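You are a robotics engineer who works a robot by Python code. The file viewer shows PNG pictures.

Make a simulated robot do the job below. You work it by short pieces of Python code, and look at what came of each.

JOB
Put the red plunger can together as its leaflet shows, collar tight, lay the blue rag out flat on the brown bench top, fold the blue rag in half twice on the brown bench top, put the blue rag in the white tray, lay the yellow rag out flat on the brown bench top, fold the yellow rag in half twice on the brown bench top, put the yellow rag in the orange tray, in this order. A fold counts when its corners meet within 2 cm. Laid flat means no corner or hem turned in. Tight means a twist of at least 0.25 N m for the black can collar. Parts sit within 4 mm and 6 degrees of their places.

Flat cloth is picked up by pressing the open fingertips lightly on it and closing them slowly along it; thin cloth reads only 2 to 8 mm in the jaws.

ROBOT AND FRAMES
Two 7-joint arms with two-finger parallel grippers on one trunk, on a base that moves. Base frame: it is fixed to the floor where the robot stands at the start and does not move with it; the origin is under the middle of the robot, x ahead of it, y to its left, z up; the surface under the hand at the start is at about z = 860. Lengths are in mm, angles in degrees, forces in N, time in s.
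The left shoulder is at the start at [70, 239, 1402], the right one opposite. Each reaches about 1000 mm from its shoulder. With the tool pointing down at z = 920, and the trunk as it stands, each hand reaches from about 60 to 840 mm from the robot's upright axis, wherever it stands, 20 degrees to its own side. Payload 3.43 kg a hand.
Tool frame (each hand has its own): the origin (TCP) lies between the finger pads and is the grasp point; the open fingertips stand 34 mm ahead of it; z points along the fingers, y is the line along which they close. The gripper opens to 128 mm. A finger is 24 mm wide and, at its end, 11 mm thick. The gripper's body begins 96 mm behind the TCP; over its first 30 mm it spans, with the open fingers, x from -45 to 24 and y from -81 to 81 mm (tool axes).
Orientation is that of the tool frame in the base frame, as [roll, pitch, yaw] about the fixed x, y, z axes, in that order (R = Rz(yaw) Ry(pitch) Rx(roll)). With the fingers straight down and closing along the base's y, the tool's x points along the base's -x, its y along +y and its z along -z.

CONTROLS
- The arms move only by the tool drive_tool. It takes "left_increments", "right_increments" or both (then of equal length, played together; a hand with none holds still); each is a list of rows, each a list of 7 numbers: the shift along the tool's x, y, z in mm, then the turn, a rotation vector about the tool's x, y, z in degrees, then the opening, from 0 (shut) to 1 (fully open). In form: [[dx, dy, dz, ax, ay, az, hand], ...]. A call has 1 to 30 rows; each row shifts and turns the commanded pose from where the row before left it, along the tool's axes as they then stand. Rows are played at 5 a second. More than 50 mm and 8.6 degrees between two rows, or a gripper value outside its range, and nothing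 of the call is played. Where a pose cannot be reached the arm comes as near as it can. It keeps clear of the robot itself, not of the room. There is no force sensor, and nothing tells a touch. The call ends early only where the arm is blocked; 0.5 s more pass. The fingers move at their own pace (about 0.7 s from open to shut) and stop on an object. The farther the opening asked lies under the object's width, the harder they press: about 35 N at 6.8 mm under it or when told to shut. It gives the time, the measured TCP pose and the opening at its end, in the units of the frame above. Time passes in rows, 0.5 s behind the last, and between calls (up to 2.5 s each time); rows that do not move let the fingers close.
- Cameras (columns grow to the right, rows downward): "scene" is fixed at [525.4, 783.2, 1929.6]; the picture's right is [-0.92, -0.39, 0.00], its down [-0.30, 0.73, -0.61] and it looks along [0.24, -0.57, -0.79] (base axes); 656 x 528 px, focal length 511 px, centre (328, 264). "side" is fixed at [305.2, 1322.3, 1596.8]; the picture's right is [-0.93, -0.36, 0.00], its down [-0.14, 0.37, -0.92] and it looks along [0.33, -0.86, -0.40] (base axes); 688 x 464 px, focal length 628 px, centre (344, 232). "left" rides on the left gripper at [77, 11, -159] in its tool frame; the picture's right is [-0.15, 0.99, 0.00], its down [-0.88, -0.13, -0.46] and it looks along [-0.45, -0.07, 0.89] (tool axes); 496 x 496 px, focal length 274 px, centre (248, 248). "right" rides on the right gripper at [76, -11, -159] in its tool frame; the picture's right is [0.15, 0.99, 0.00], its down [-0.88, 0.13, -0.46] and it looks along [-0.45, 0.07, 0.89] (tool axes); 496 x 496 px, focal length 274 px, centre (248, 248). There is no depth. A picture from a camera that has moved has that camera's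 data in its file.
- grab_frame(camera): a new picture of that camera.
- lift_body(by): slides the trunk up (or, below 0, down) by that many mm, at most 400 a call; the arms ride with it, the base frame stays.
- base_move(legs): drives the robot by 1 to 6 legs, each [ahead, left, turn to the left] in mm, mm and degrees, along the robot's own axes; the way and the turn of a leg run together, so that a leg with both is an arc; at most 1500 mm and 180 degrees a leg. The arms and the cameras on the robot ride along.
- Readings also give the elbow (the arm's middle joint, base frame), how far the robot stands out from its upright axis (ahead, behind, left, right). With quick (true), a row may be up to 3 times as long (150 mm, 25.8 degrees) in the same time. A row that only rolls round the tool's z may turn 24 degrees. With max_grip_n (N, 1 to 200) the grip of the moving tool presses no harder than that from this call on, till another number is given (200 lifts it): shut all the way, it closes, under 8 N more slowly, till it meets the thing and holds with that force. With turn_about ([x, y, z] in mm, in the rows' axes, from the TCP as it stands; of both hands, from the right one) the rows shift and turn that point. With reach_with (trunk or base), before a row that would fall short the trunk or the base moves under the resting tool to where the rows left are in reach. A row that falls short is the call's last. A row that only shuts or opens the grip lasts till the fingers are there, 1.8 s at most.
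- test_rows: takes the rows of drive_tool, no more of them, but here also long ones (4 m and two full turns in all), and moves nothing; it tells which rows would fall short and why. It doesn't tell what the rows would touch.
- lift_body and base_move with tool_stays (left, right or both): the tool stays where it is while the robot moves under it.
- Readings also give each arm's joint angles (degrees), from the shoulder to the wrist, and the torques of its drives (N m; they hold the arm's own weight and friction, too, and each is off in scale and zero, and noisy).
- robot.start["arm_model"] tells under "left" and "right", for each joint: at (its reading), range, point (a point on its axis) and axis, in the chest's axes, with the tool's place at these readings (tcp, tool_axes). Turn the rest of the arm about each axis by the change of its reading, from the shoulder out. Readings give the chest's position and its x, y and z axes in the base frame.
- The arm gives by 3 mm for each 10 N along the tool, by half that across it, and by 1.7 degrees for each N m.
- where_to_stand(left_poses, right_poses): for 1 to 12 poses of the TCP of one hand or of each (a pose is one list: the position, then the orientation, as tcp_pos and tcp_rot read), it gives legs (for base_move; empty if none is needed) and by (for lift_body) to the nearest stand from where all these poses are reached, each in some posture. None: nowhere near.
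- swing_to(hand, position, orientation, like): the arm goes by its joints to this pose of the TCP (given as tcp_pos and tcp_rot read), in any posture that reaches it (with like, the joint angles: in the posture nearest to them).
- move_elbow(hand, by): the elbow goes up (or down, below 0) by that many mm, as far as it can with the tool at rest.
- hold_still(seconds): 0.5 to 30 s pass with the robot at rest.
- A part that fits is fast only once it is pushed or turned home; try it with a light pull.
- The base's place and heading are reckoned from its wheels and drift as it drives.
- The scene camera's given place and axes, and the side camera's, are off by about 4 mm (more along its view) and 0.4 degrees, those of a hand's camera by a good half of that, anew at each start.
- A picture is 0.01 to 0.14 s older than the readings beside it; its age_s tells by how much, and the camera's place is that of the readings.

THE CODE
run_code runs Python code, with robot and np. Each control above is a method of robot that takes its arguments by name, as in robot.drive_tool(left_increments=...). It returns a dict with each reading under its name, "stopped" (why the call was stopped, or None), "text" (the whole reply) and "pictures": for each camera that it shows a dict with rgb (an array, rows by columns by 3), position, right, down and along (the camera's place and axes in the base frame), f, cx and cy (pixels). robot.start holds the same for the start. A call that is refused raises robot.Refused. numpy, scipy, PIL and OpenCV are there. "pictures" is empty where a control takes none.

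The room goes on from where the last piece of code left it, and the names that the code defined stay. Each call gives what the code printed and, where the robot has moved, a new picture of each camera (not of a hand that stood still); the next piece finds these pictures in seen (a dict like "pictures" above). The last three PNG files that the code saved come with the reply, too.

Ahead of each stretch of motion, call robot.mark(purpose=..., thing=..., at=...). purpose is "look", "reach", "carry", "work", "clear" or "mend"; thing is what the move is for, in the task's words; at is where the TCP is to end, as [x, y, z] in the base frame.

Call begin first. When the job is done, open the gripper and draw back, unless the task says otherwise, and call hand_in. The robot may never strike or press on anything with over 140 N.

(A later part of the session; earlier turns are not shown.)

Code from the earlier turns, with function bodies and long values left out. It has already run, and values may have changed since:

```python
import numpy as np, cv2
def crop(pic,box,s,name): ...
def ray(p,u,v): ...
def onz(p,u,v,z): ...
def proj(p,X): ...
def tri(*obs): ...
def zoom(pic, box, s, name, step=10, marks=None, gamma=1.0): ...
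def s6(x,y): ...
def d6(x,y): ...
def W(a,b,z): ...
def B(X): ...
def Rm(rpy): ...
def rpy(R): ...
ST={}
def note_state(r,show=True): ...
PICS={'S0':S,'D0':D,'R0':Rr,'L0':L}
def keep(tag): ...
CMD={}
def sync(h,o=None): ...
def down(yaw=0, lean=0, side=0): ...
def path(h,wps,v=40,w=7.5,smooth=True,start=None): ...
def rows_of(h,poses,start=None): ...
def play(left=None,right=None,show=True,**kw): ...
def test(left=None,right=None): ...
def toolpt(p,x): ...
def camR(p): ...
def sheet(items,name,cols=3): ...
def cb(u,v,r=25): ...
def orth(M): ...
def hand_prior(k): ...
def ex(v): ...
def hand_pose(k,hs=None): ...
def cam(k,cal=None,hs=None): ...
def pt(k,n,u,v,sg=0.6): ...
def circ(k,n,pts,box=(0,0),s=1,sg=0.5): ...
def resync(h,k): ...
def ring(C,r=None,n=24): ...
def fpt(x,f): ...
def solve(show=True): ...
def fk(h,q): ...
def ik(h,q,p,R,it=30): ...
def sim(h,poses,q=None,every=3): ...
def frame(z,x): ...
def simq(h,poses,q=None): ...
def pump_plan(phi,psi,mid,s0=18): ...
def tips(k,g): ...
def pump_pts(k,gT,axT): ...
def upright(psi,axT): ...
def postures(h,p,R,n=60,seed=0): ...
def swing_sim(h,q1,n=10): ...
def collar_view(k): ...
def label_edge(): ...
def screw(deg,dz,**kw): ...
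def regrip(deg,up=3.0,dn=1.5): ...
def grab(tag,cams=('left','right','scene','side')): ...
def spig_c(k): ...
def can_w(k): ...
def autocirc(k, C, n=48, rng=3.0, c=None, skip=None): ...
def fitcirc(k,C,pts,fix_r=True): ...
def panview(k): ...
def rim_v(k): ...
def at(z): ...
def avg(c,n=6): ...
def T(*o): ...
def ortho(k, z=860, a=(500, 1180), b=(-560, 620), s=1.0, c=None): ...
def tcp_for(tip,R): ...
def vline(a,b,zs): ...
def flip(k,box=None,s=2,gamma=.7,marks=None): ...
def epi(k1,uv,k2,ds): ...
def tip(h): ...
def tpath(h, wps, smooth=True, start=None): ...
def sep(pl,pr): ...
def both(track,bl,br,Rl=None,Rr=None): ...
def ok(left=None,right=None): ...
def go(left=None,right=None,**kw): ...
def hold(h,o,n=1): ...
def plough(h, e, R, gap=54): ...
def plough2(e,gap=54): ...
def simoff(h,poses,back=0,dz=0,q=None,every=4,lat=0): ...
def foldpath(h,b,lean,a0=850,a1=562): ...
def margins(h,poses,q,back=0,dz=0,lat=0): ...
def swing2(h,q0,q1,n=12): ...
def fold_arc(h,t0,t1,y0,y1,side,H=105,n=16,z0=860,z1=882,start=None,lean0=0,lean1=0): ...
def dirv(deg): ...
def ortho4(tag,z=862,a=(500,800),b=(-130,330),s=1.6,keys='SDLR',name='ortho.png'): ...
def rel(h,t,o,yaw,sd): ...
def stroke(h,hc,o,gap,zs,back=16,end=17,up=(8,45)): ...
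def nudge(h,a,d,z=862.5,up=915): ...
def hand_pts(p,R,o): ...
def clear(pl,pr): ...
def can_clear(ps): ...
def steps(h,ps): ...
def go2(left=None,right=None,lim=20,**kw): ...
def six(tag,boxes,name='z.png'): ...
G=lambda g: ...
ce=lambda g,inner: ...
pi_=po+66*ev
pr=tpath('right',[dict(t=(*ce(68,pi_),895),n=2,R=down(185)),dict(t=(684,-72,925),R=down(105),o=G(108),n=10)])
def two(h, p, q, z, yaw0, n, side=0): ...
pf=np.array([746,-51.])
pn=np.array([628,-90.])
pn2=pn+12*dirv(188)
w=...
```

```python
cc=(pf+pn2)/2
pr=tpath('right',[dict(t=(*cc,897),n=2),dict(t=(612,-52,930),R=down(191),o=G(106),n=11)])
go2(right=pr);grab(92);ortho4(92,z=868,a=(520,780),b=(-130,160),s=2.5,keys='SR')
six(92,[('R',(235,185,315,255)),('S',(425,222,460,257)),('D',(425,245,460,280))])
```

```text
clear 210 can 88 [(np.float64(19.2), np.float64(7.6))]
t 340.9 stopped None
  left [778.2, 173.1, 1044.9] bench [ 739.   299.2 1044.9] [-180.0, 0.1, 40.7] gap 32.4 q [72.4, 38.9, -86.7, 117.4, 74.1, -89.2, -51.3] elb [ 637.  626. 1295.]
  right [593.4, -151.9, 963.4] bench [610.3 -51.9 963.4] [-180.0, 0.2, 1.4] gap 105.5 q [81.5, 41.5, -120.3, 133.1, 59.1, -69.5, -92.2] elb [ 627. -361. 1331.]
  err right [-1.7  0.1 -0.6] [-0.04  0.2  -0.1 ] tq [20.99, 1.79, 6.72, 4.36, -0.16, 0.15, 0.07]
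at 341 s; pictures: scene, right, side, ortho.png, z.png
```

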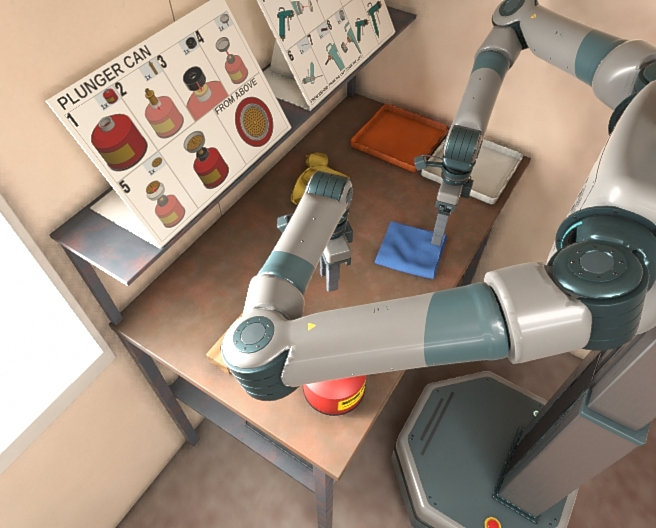

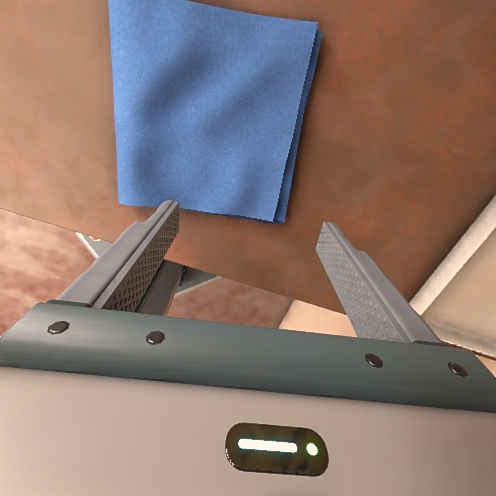

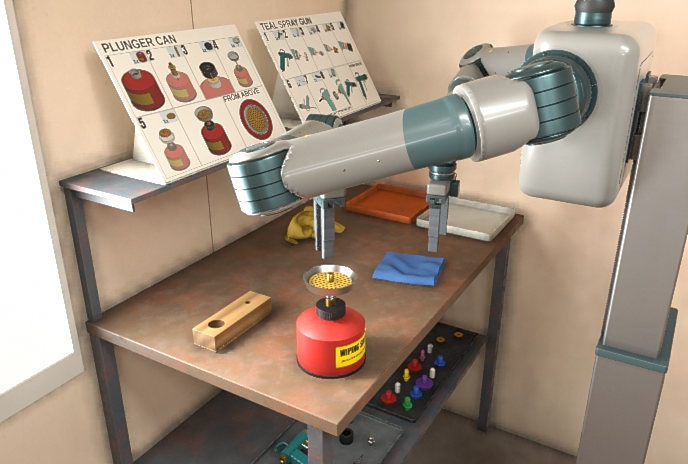

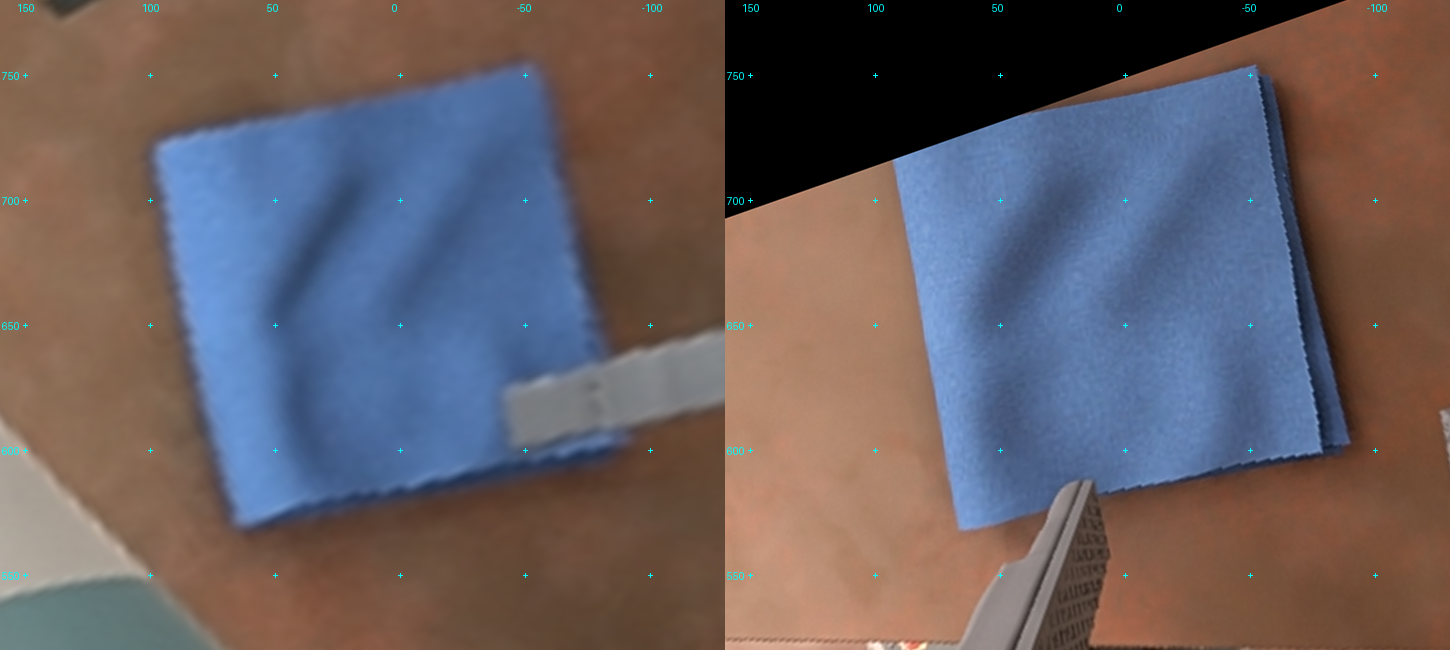

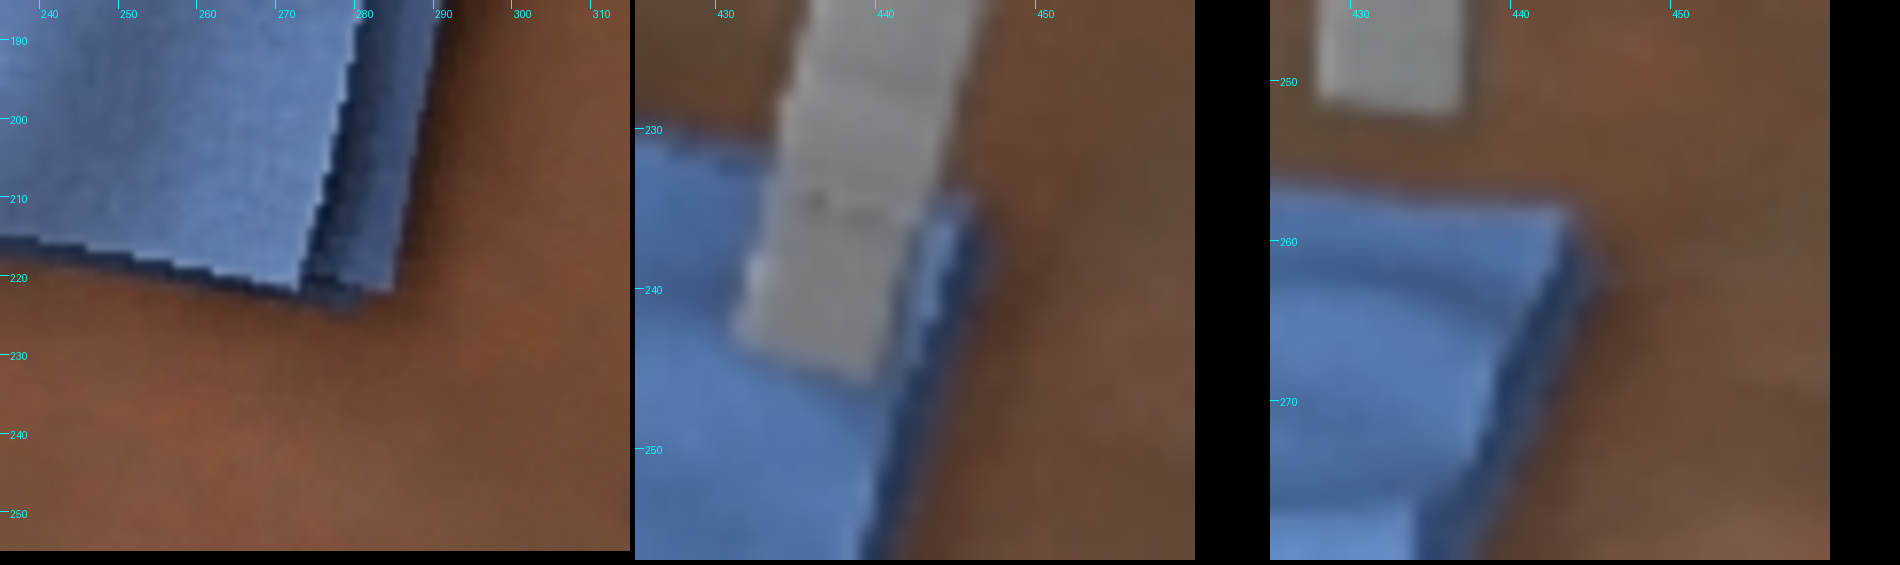

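```python
Bl=T(('R92',272.7,222),('D92',444,257.7));Tl_=T(('R92',285,222.3),('S92',446.3,234.3));Br=B(onz(cam('R92'),280.3,224.7,861));print(Bl,Tl_,Br,B(onz(cam('D92'),446.7,262.5,861)))
for p in(Tl_[0],Br): d=Bl[0]-p;print(d,np.linalg.norm(d[:2]).round(1),np.linalg.norm(d).round(1))
print(T(('R92',318,22),('S92',391,221.5)),B(onz(cam('R92'),323,31,863)))
```

```text
(array([600.4, -77.9, 875.9]), [1.4, 1.4]) (array([602.9, -90.2, 869.8]), [0.6, 0.6]) [596.4 -88.7 861. ] [593.1 -85.  861. ]
[-2.5 12.3  6.1] 12.6 14.0
[ 4.  10.8 14.9] 11.5 18.8
(array([752.9, -51.6, 871.7]), [0.5, 0.5]) [752.2 -58.5 863. ]
at 341 s; pictures: none, as the robot has not moved
```

```python
pa=np.array([582.5,61.]);pb=np.array([610.5,-64.5]);pb2=pb+9*dirv(282)
w=[two('right',pa+[0,3],pb+[0,3],892,191,3),two('right',pa,pb,858.5,191,4),dict(n=1)]
robot.mark(purpose='work',thing='blue rag, draw the second fold taut',at=[float(x) for x in W(*((pa+pb2)/2),893)])
go2(right=tpath('right',w),show=False)
go(right=tpath('right',[two('right',pa,pb2,858.5,191,3),dict(n=1)],smooth=False))
go2(right=tpath('right',[dict(t=(*((pa+pb2)/2),897),n=2),dict(t=(620,-62,935),R=down(215),o=.6,n=4)]))
note_state(robot.hold_still(seconds=1),False)
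grab(93);ortho4(93,z=868,a=(520,780),b=(-130,160),s=2.5,keys='SR')
six(93,[('R',(215,175,315,265)),('S',(425,222,460,257)),('D',(425,245,460,280))])
```

```text
clear 166 can 88 [(np.float64(22.4), np.float64(0.5))]
t 344.1 stopped None
  left [777.9, 173.2, 1043.8] bench [ 738.6  299.2 1043.8] [179.9, 0.2, 40.7] gap 32.4 q [72.4, 38.8, -86.7, 117.2, 74.2, -89.2, -51.4] elb [ 634.  623. 1296.]
  right [587.6, -101.9, 898.4] bench [596.4  -3.5 898.4] [179.6, -0.2, 3.3] gap 125.5 q [72.9, 32.5, -121.1, 126.7, 51.7, -69.6, -87.4] elb [ 648. -304. 1271.]
  err right [-1.1  2.6  5.9] [-0.35 -0.28  0.26] tq [17.18, 5.8, 1.41, 1.23, -0.1, -0.04, -0.06]
clear 172 can 88 [(np.float64(19.2), np.float64(5.6))]
t 346.7 stopped None
  left [777.4, 172.6, 1044.0] bench [ 738.3  298.5 1044. ] [-180.0, 0.1, 40.7] gap 32.4 q [72.4, 38.9, -86.7, 117.4, 74.1, -89.2, -51.3] elb [ 634.  623. 1296.]
  right [599.8, -163.4, 968.0] bench [618.5 -62.2 968. ] [-179.7, 0.1, 25.5] gap 76.3 q [86.4, 41.4, -125.3, 132.7, 60.4, -65.2, -116.7] elb [ 631. -364. 1360.]
  err right [-1.5 -0.2 -1. ] [ 0.19  0.25 -0.  ] tq [19.91, 2.22, 5.95, 2.85, -0.21, 0.31, -0.11]
at 348 s; pictures: scene, right, side, ortho.png, z.png
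```

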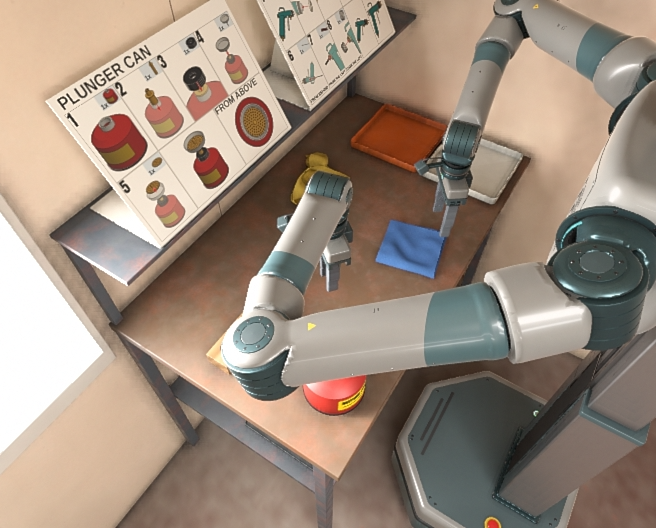

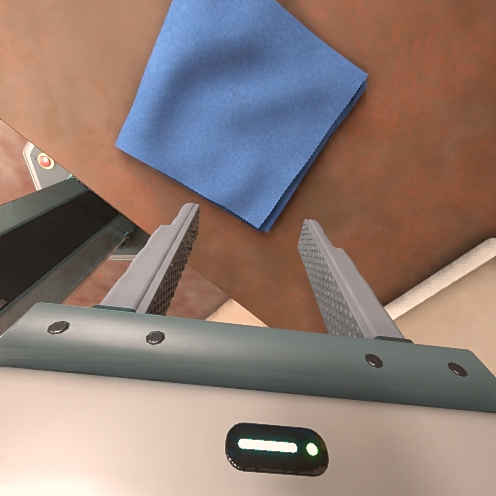

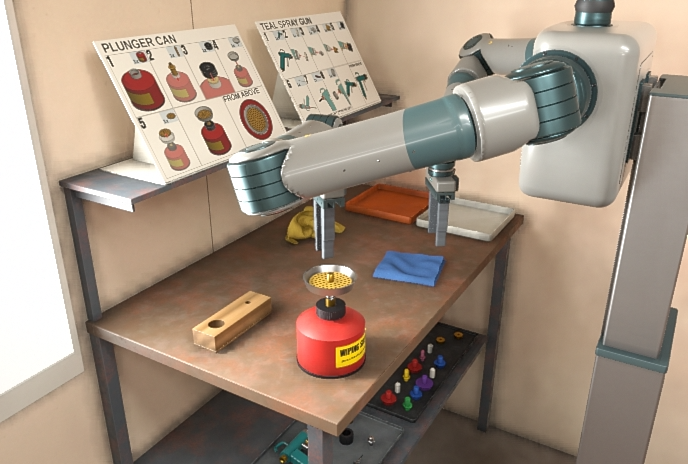

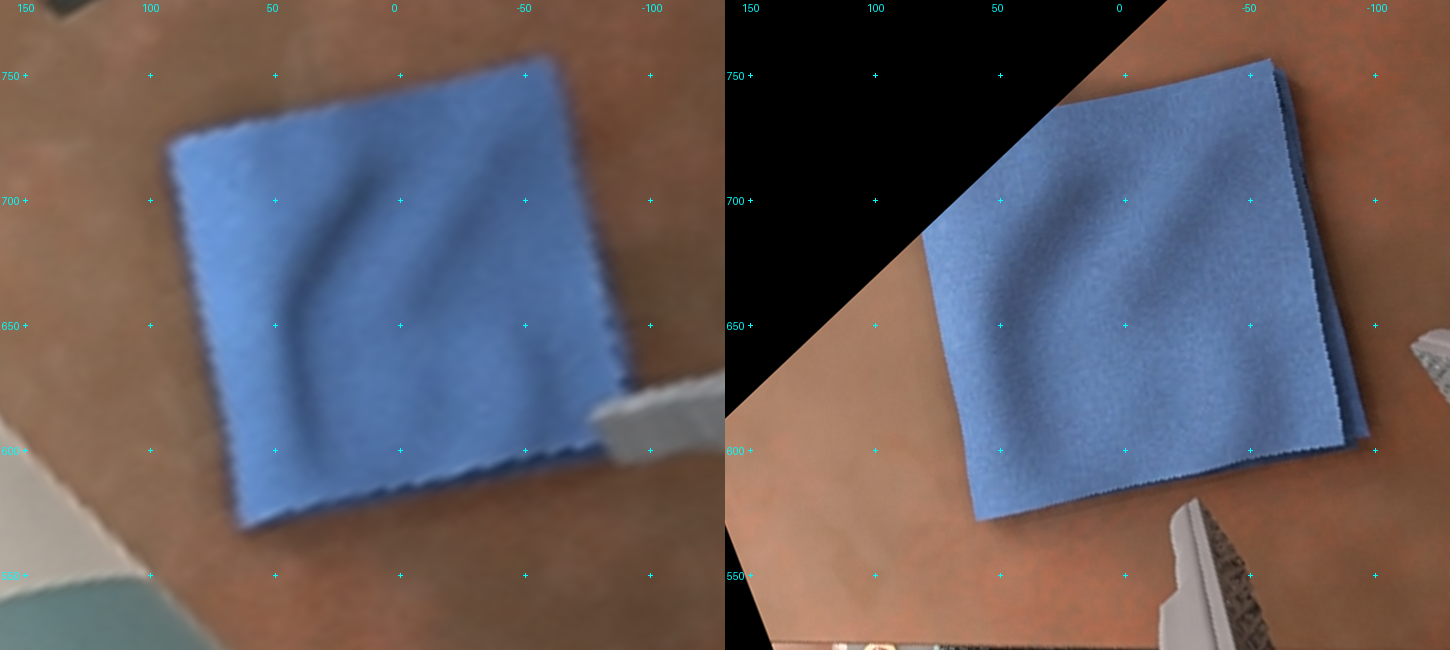

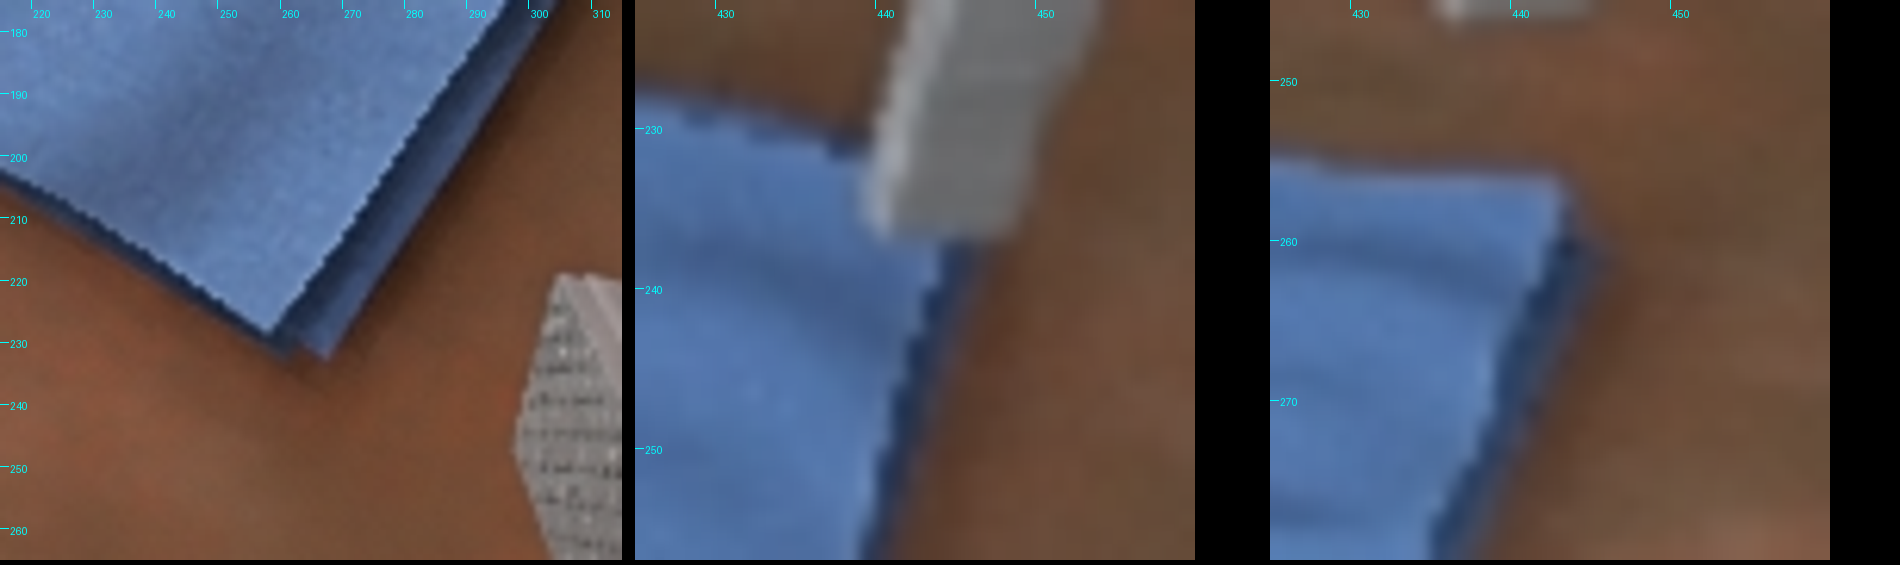

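```python
K=np.array([601,-92.]);dg=dirv(56.5)
p0=K+17*dg
def carry(end,yaw,start=None):
    return tpath('right',[dict(t=(*p0,870),R=down(236.5),n=4),dict(t=(p0[0]+30,p0[1]+20,1010),n=5),dict(t=(end[0]+70,-300,1040),R=down((236+yaw)/2),n=7),dict(t=(end[0]+90,end[1]-60,1020),R=down(yaw),n=7),dict(t=(*end,875),n=7)])
for end,yaw in (((595,-330),135),):
    ps=carry(end,yaw);sim('right',ps,every=3);test(right=ps)
ortho('S93',882,a=(500,1050),b=(-560,-230),s=2).save('ortho.png')
```

```text
0 tcp [619. -64. 961.] q [  86.   41. -126.  132.   60.  -65. -119.] elb [ 633. -362. 1356.] wr [ 619.  -64. 1197.] e 0.1
3 tcp [612. -76. 912.] q [  82.   40. -131.  128.   53.  -60. -134.] elb [ 632. -358. 1334.] wr [ 612.  -76. 1148.] e 0.0
6 tcp [625. -68. 974.] q [  91.   40. -130.  132.   62.  -62. -138.] elb [ 639. -358. 1384.] wr [ 625.  -68. 1210.] e 0.0
9 tcp [ 642.  -75. 1046.] q [ 101.   43. -127.  134.   74.  -63. -140.] elb [ 624. -373. 1441.] wr [ 642.  -75. 1282.] e 0.0
12 tcp [ 653. -179. 1059.] q [ 105.   60. -130.  132.   77.  -65. -139.] elb [ 529. -457. 1442.] wr [ 653. -179. 1295.] e 0.0
15 tcp [ 663. -283. 1072.] q [ 111.   73. -131.  125.   82.  -69. -139.] elb [ 438. -503. 1431.] wr [ 663. -283. 1308.] e 0.0
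18 tcp [ 672. -332. 1067.] q [ 111.   77. -131.  119.   84.  -70. -127.] elb [ 412. -512. 1422.] wr [ 672. -332. 1303.] e 0.0
21 tcp [ 681. -371. 1058.] q [ 110.   79. -131.  113.   85.  -69. -113.] elb [ 400. -515. 1416.] wr [ 680. -371. 1294.] e 0.3
24 tcp [ 666. -377. 1023.] q [ 106.   80. -132.  113.   82.  -65. -102.] elb [ 395. -517. 1407.] wr [ 666. -377. 1259.] e 0.0
27 tcp [ 627. -351.  961.] q [  98.   79. -135.  117.   72.  -56.  -92.] elb [ 404. -514. 1392.] wr [ 627. -352. 1197.] e 0.0
30 tcp [ 595. -330.  909.] q [  89.   76. -137.  118.   63.  -50.  -82.] elb [ 422. -509. 1374.] wr [ 595. -330. 1145.] e 0.0
31 rows: every row is in reach
at 348 s; pictures: scene, side, ortho.png
```

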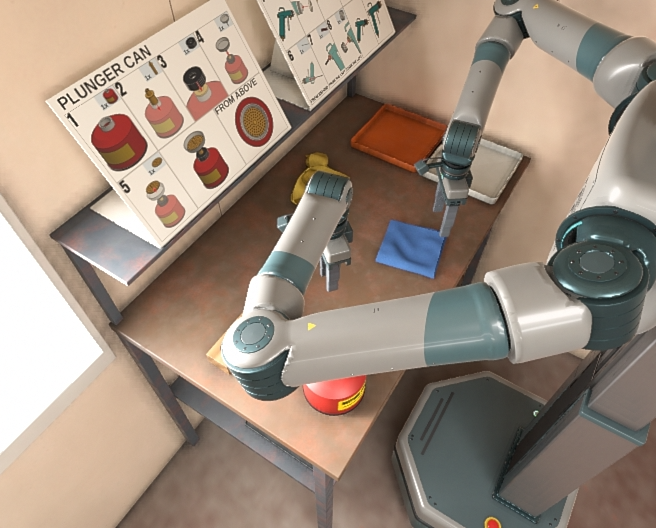

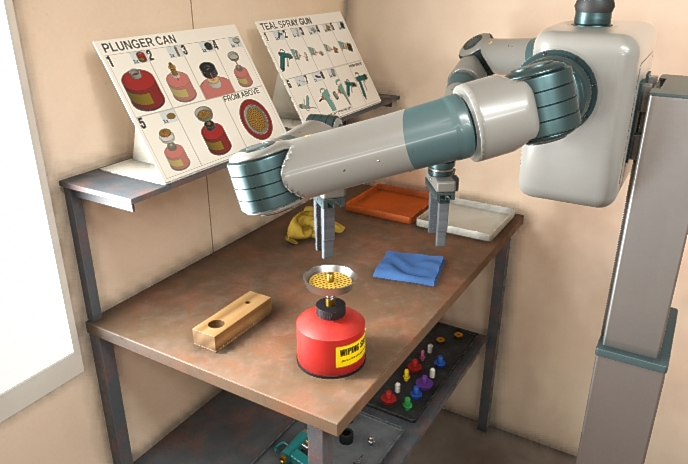

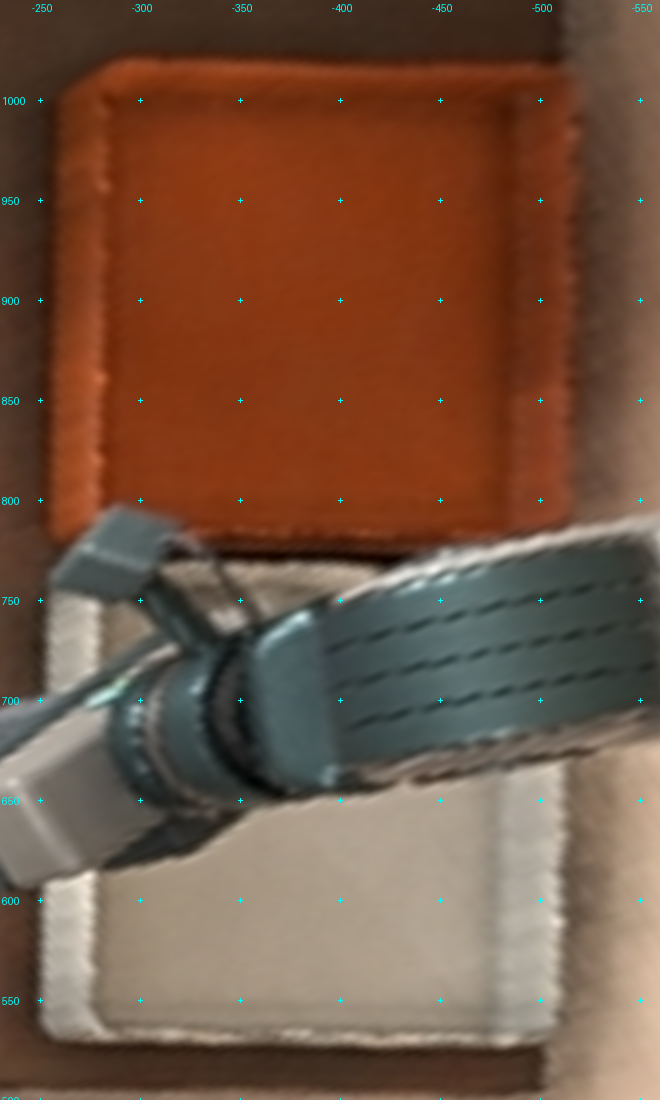

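```python
robot.mark(purpose='reach',thing='folded blue rag, stand so that the elbow clears the wall at the trays',at=[float(x) for x in CMD['right'][0]])
r=note_state(robot.base_move(legs=[[0,85,0]],tool_stays='both'))
print(r['text'][:600]);print(ST['robot x, y, heading'],B(ST['chest position']))
for h in('left','right'): print(B(np.array(ST[h+'_tcp_pos'])-CMD[h][0]))
grab(94)
print('corner',B(onz(cam('R93'),267.5,233,870)),'A',B(onz(cam('R93'),367,75,871)))
six(94,[('R',(215,175,315,265)),('R',(320,30,420,120))])
```

```text
t 350.3 stopped None
  left [777.6, 170.1, 1043.9] bench [ 738.9  296.1 1043.9] [-180.0, 0.1, 40.7] gap 32.4 q [72.4, 27.4, -86.7, 113.1, 73.6, -91.4, -44.5] elb [ 676.  630. 1286.]
  right [597.7, -165.8, 966.7] bench [616.9 -64.9 966.7] [-179.7, 0.1, 25.5] gap 76.3 q [89.8, 54.5, -129.9, 132.4, 60.4, -61.5, -130.0] elb [ 562. -351. 1377.]
clock: 350.3
left_tcp_pos: [777.6, 170.1, 1043.9]
left_tcp_rot: [-180.0, 0.1, 40.7]
left_finger_gap: 32.4
left_joint angles: [72.4, 27.4, -86.7, 113.1, 73.6, -91.4, -44.5]
left_joint torques: [16.31, 1.75, 13.03, 2.95, -0.03, -0.08, -0.1]
left_elbow: [771.2, 509.6, 1285.8]
right_tcp_pos: [597.7, -165.8, 966.7]
right_tcp_rot: [-179.7, 0.1, 25.5]
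right_finger_gap: 76.3
right_joint angles: [89.8, 54.5, -129.9, 132.4, 60.4, -61.5, -130.0]
right_joint torques: [18.81, 0.99, 6.13, 3.38, -0.16, 0.2, 0.01]
right_elbow: [496.1, -439.0, 1377.0]
trunk travel left (down, up): [-881.0, 59.0]
robot x, y, he
[256.6, 189.3, -9.3] [ 231.   223.9 1400.7]
[-1.1 -3.9 -0.1]
[-3.1 -2.9 -2.3]
corner [606.1 -97.2 870. ] A [755.1 -56.9 871. ]
at 350 s; pictures: scene, side, z.png
```

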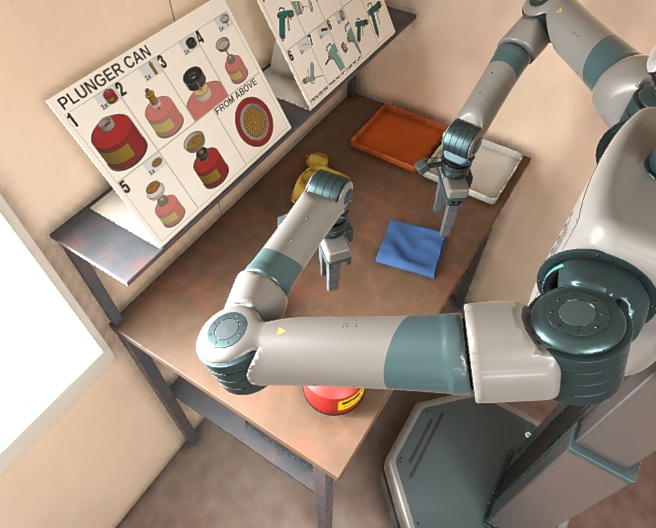

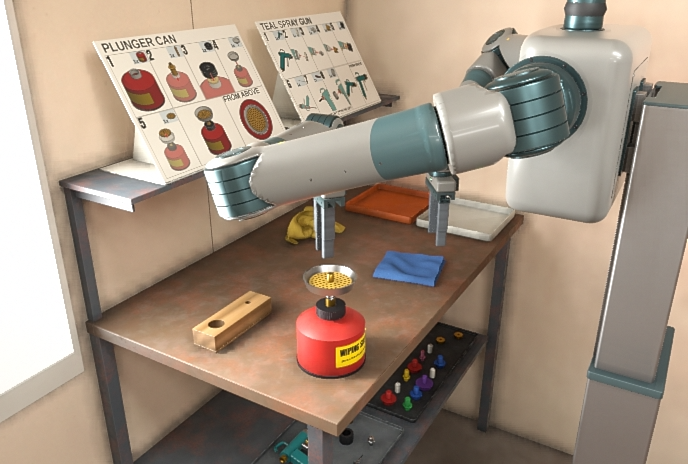

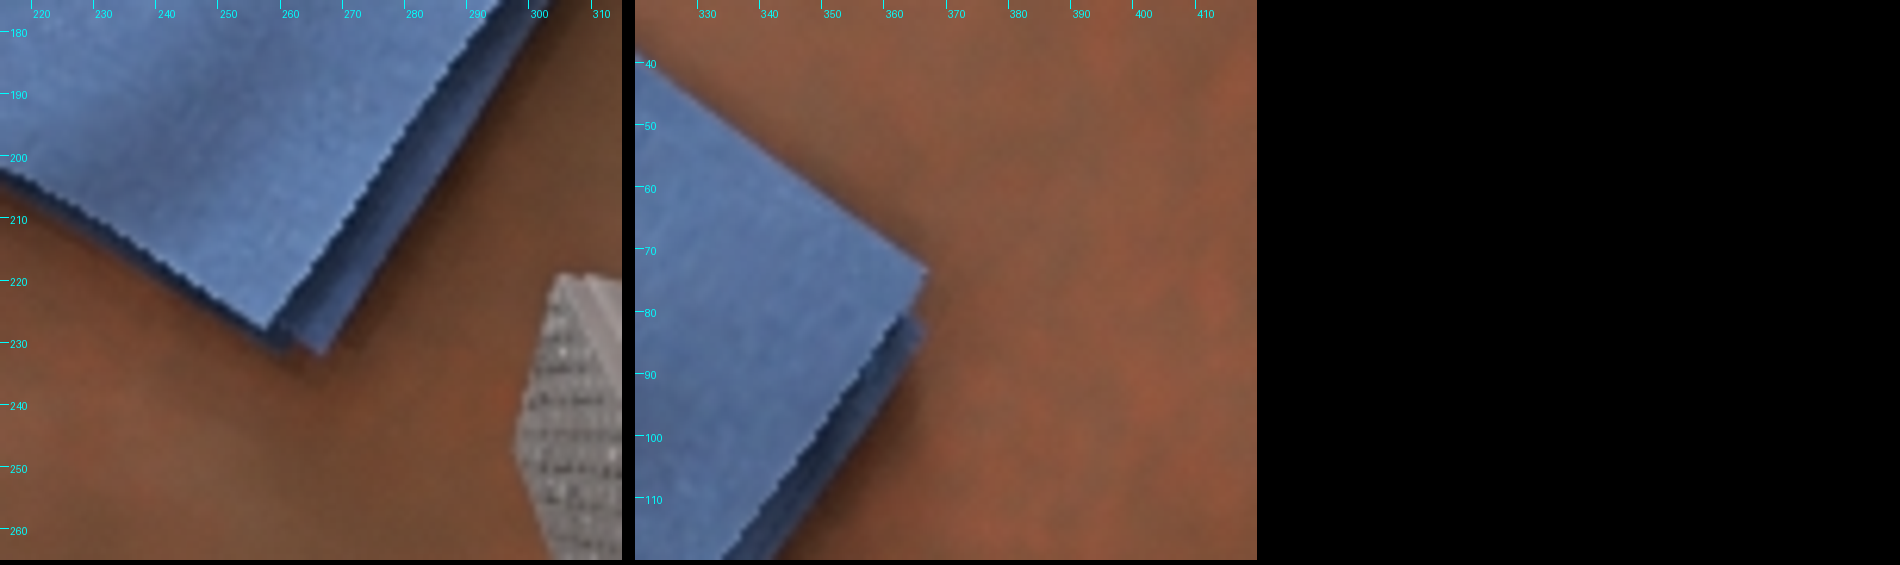

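```python
print(B(onz(cam('R94'),266.8,232,870)),B(onz(cam('R94'),367.3,73.3,871)))
print(B(onz(cam('R93'),267.5,233,870)),B(onz(cam('R93'),367.6,74.3,871)))
a=PICS['L93']['rgb'].astype(np.float32).mean(2)[:290];b=PICS['L94']['rgb'].astype(np.float32).mean(2)[:290]
print(cv2.phaseCorrelate(a[:200],b[:200]))
a=PICS['R93']['rgb'].astype(np.float32).mean(2);b=PICS['R94']['rgb'].astype(np.float32).mean(2)
print(cv2.phaseCorrelate(a[:200],b[:200]))
for k in('L93','L94'): print(B(onz(cam(k),277,57,860)),B(hand_pose(k)[0]))
```

```text
[605.6 -97.8 870. ] [754.8 -58.2 871. ]
[606.1 -97.2 870. ] [755.7 -56.9 871. ]
((-1.0293715503497651, -0.5790930221388209), 0.8922495202636719)
((-0.7978833544181612, -0.8111023832409785), 0.46571720779418946)
[850.  359.2 860. ] [ 738.7  298.6 1043.9]
[851.1 357.1 860. ] [ 739.6  296.4 1044.9]
at 350 s; pictures: none, as the robot has not moved
```

```python
resync('right','R94');resync('left','L94')
K=np.array([601,-93.]);dg=dirv(58);p0=K+19*dg
pr=tpath('right',[dict(t=(*p0,885),R=down(238),o=G(76),n=4),dict(t=(*p0,856.5),n=3)])
print(simq('right',pr)[1:])
robot.mark(purpose='reach',thing='folded blue rag',at=[float(x) for x in pr[-1][0]])
go2(right=pr);grab(95,('right',))
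go(right=tpath('right',[dict(o=0,n=9),dict(n=1)],smooth=False));grab(96)
sheet([('R95',(130,100,380,300),3),('R96',(130,100,380,300),3)],'z.png',cols=2)
```

```text
(np.float64(0.27953946603485996), array([ 81.,  74.,  13.,  13., 104.,  54.,  21.]))
clear 195 can 91 [(np.float64(12.5), np.float64(5.7))]
t 352.3 stopped None
  left [776.2, 171.6, 1044.6] bench [ 737.2  297.4 1044.6] [179.9, 0.1, 40.6] gap 32.4 q [72.3, 27.4, -86.7, 113.0, 73.5, -91.4, -44.6] elb [ 676.  630. 1286.]
  right [590.3, -177.1, 896.4] bench [611.4 -77.2 896.4] [179.6, -0.3, 48.5] gap 76.3 q [80.1, 53.5, -130.0, 125.5, 51.6, -57.1, -152.3] elb [ 556. -344. 1335.]
  err right [ 0.4 -0.4  5.9] [ 0.04 -0.5  -0.  ] tq [13.39, 1.89, 3.1, 2.25, 0.0, 0.8, -0.08]
t 361.0 stopped None
  left [777.3, 171.0, 1045.4] bench [ 738.4  296.9 1045.4] [-180.0, 0.1, 40.7] gap 32.4 q [72.4, 27.4, -86.7, 113.0, 73.6, -91.4, -44.6] elb [ 676.  630. 1286.]
  right [592.3, -174.3, 896.7] bench [612.9 -74.2 896.7] [179.8, -0.5, 48.6] gap 8.0 q [80.1, 53.6, -129.9, 125.5, 51.9, -56.8, -152.6] elb [ 556. -344. 1335.]
  err right [1.9 2.7 6.2] [ 0.32 -0.43  0.1 ] tq [12.53, 3.22, 1.19, 0.86, 0.12, 0.2, -0.01]
at 361 s; pictures: scene, right, side, z.png
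```

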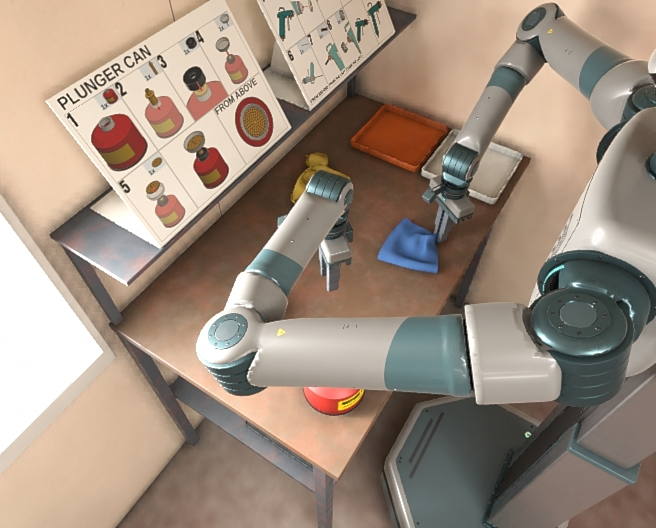

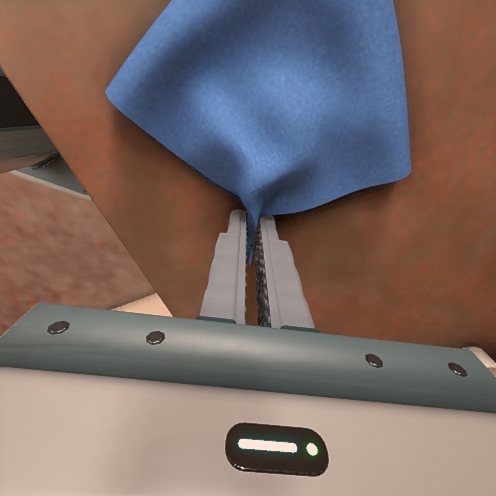

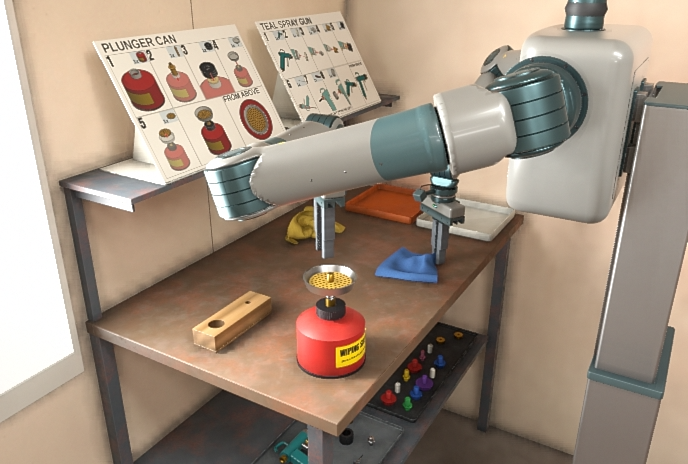

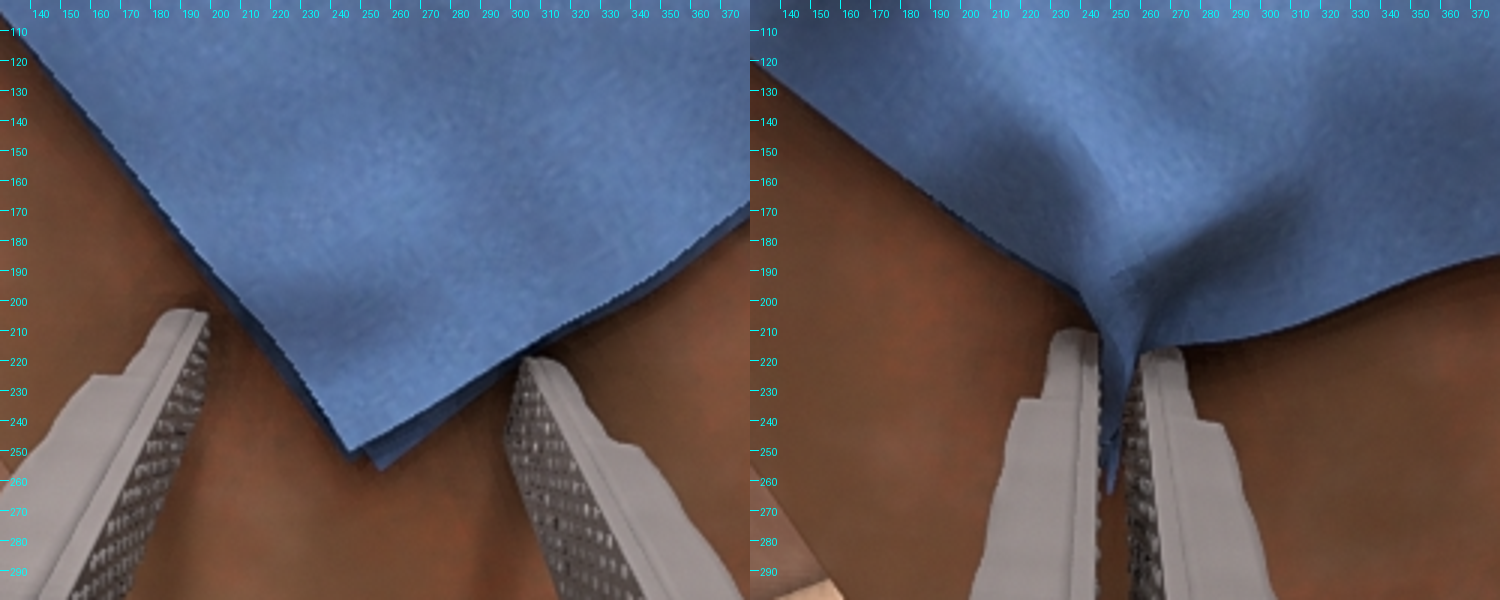

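```python
robot.mark(purpose='carry',thing='folded blue rag to the white tray',at=[float(x) for x in W(592,-330,909)])
go2(right=tpath('right',[dict(t=(*(p0+4*dg),885),n=2),dict(t=(*(p0+14*dg),930),n=3)]));grab(97)
six(97,[('R',(100,20,420,290)),('S',(365,205,465,290)),('D',(365,220,465,300))])
```

```text
clear 200 can 91 [(np.float64(15.4), np.float64(0.0))]
t 362.7 stopped None
  left [777.7, 171.2, 1045.7] bench [ 738.8  297.2 1045.7] [-180.0, 0.1, 40.7] gap 32.4 q [72.4, 27.4, -86.7, 113.1, 73.6, -91.5, -44.5] elb [ 676.  630. 1286.]
  right [600.1, -166.3, 965.1] bench [619.3 -65.  965.1] [-179.9, 0.2, 48.5] gap 6.9 q [88.3, 55.0, -128.2, 132.1, 60.2, -62.6, -153.5] elb [ 557. -352. 1375.]
  err right [0.8 0.  1.1] [-0.12  0.19 -0.  ] tq [19.54, 0.94, 6.53, 3.25, -0.05, 0.12, 0.01]
at 363 s; pictures: scene, right, side, z.png
```

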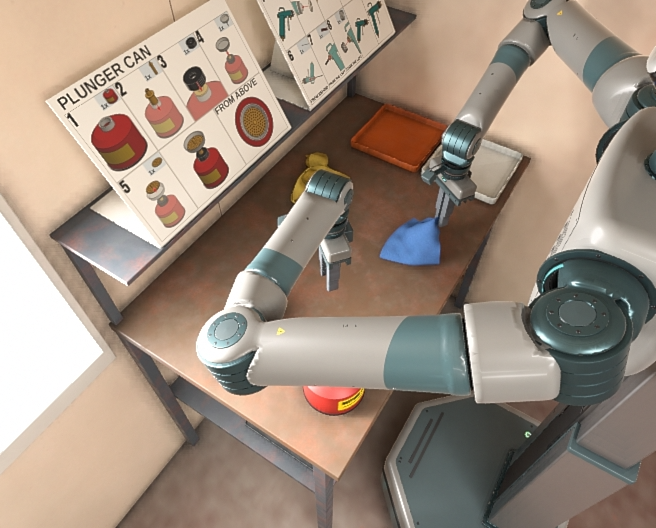

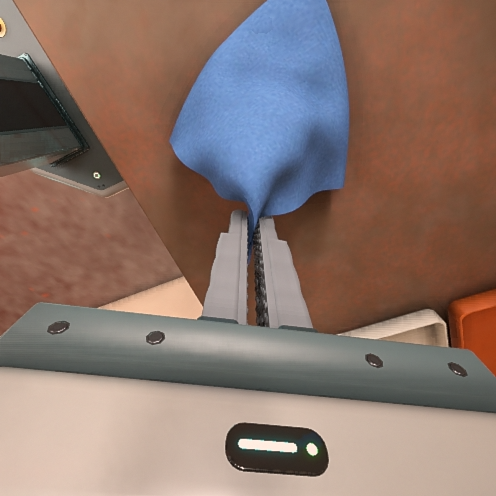

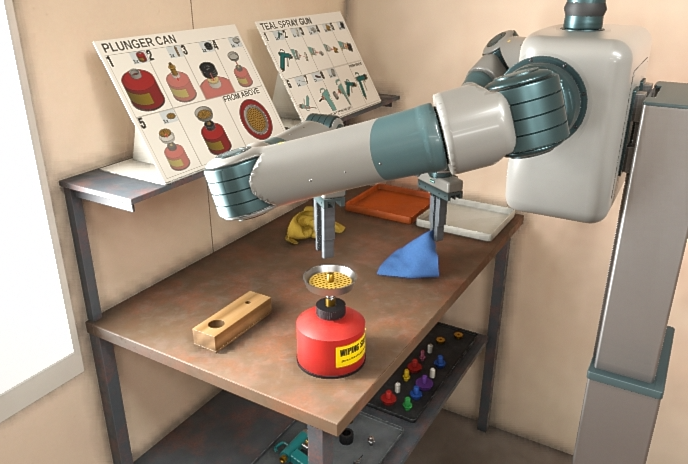

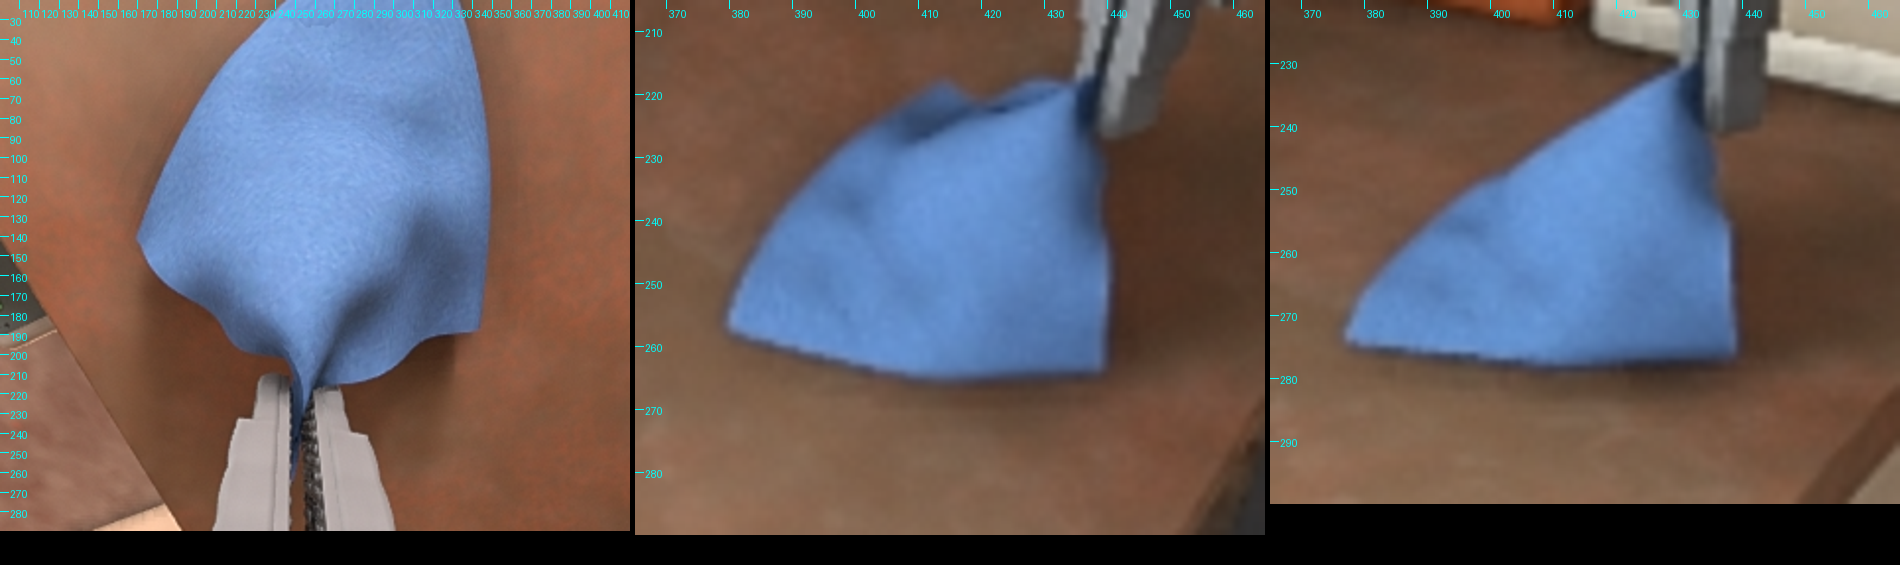

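```python
pr=tpath('right',[dict(t=(640,-50,1010),n=3),dict(t=(650,-110,1060),R=down(215),n=4)])
print(simq('right',pr)[1:])
go2(right=pr);grab(98)
six(98,[('R',(100,20,420,290)),('S',(365,160,485,280)),('D',(365,170,485,290))])
```

```text
(np.float64(0.22636171747100095), array([64., 77., 19.,  9., 82., 43., 17.]))
clear 179 can 91 [(np.float64(28.1), np.float64(5.8))]
t 365.7 stopped None
  left [777.7, 170.9, 1045.5] bench [ 738.8  296.9 1045.5] [-180.0, 0.1, 40.7] gap 32.4 q [72.3, 27.5, -86.7, 113.1, 73.5, -91.4, -44.5] elb [ 676.  630. 1286.]
  right [622.9, -218.3, 1094.8] bench [ 650.4 -112.5 1094.8] [-179.7, -0.2, 25.7] gap 6.8 q [105.8, 65.5, -122.5, 133.6, 82.0, -72.1, -148.1] elb [ 492. -391. 1438.]
  err right [ 0.4 -2.5  0.8] [0.36 0.01 0.2 ] tq [17.1, -5.45, 7.91, 0.97, -0.05, 0.13, -0.04]
at 366 s; pictures: scene, right, side, z.png
```

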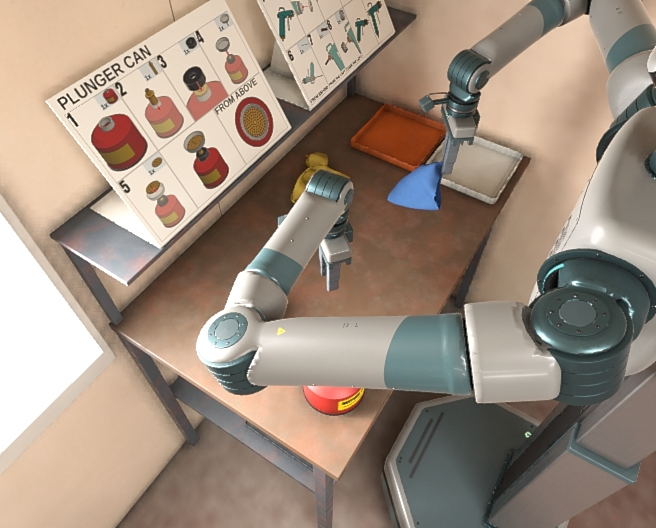

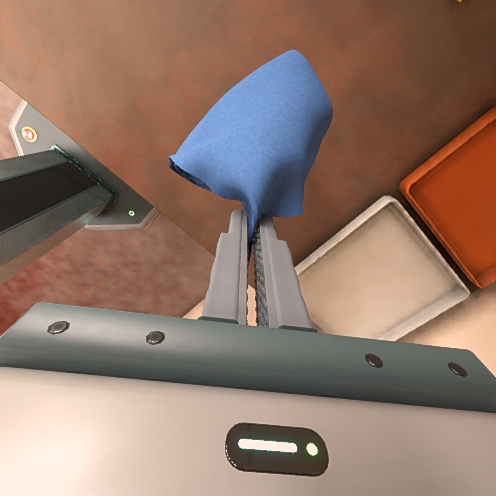

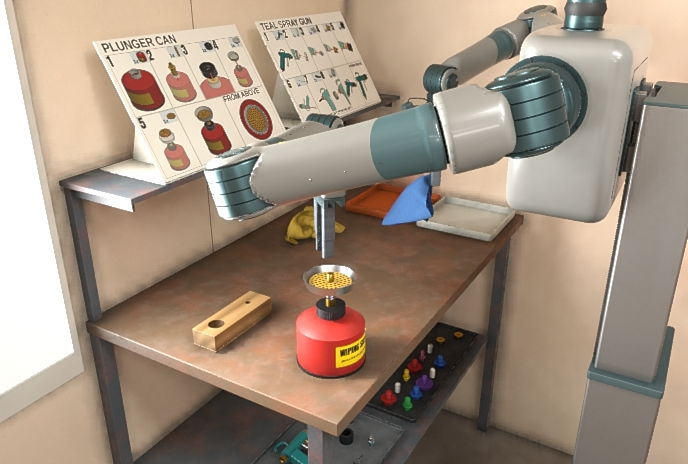

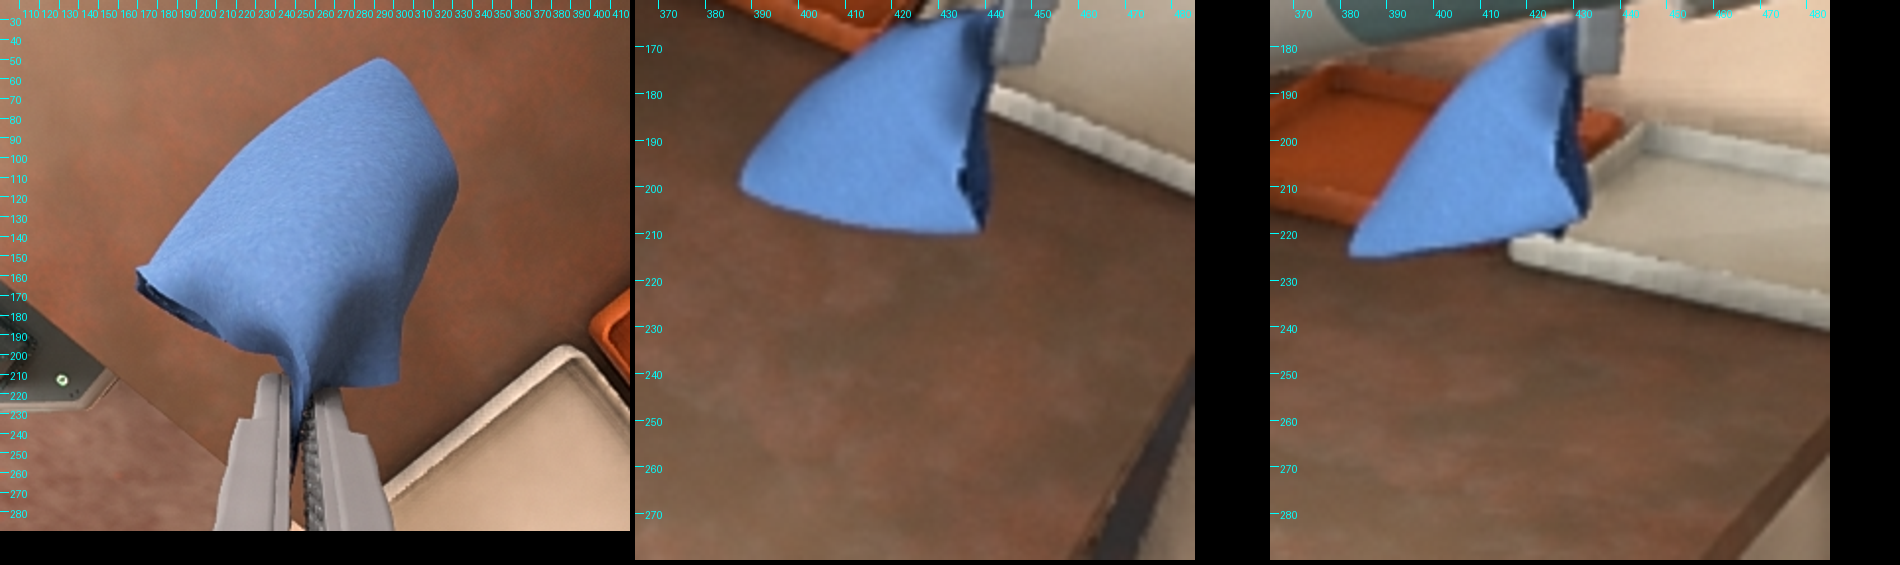

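```python
tp=B(tip('right'));print(tp)
for n_,o in (('F',(('R98',290,49),('S98',387,200),('D98',382,224))),('M',(('R98',166,157),('S98',439,210),('D98',433,216))),('A',(('R98',300,214),('D98',427.5,221)))):
    X,e=T(*o);d=X-tp;print(n_,X,e,'fwd',(d[:2]@dirv(35)).round(),'left',(d[:2]@dirv(125)).round(),'dz',d[2].round())
for p in [(392,195),(471,294),(384,342)]: print(B(onz(cam('R98'),*p,882)))
```

```text
[ 650. -110. 1060.]
F [769.8 -48.8 948.3] [1.8, 1.5, 0.4] fwd 133.0 left -19.0 dz -112.0
M [ 624.7  -32.2 1005.6] [6.4, 1.7, 4.7] fwd 24.0 left 78.0 dz -54.0
A [ 677.7 -173.5  934.7] [11.6, 11.6] fwd -14.0 left -68.0 dz -125.0
[ 766.8 -271.2  882. ]
[ 763.5 -508.4  882. ]
[ 603.3 -496.9  882. ]
at 366 s; pictures: none, as the robot has not moved
```

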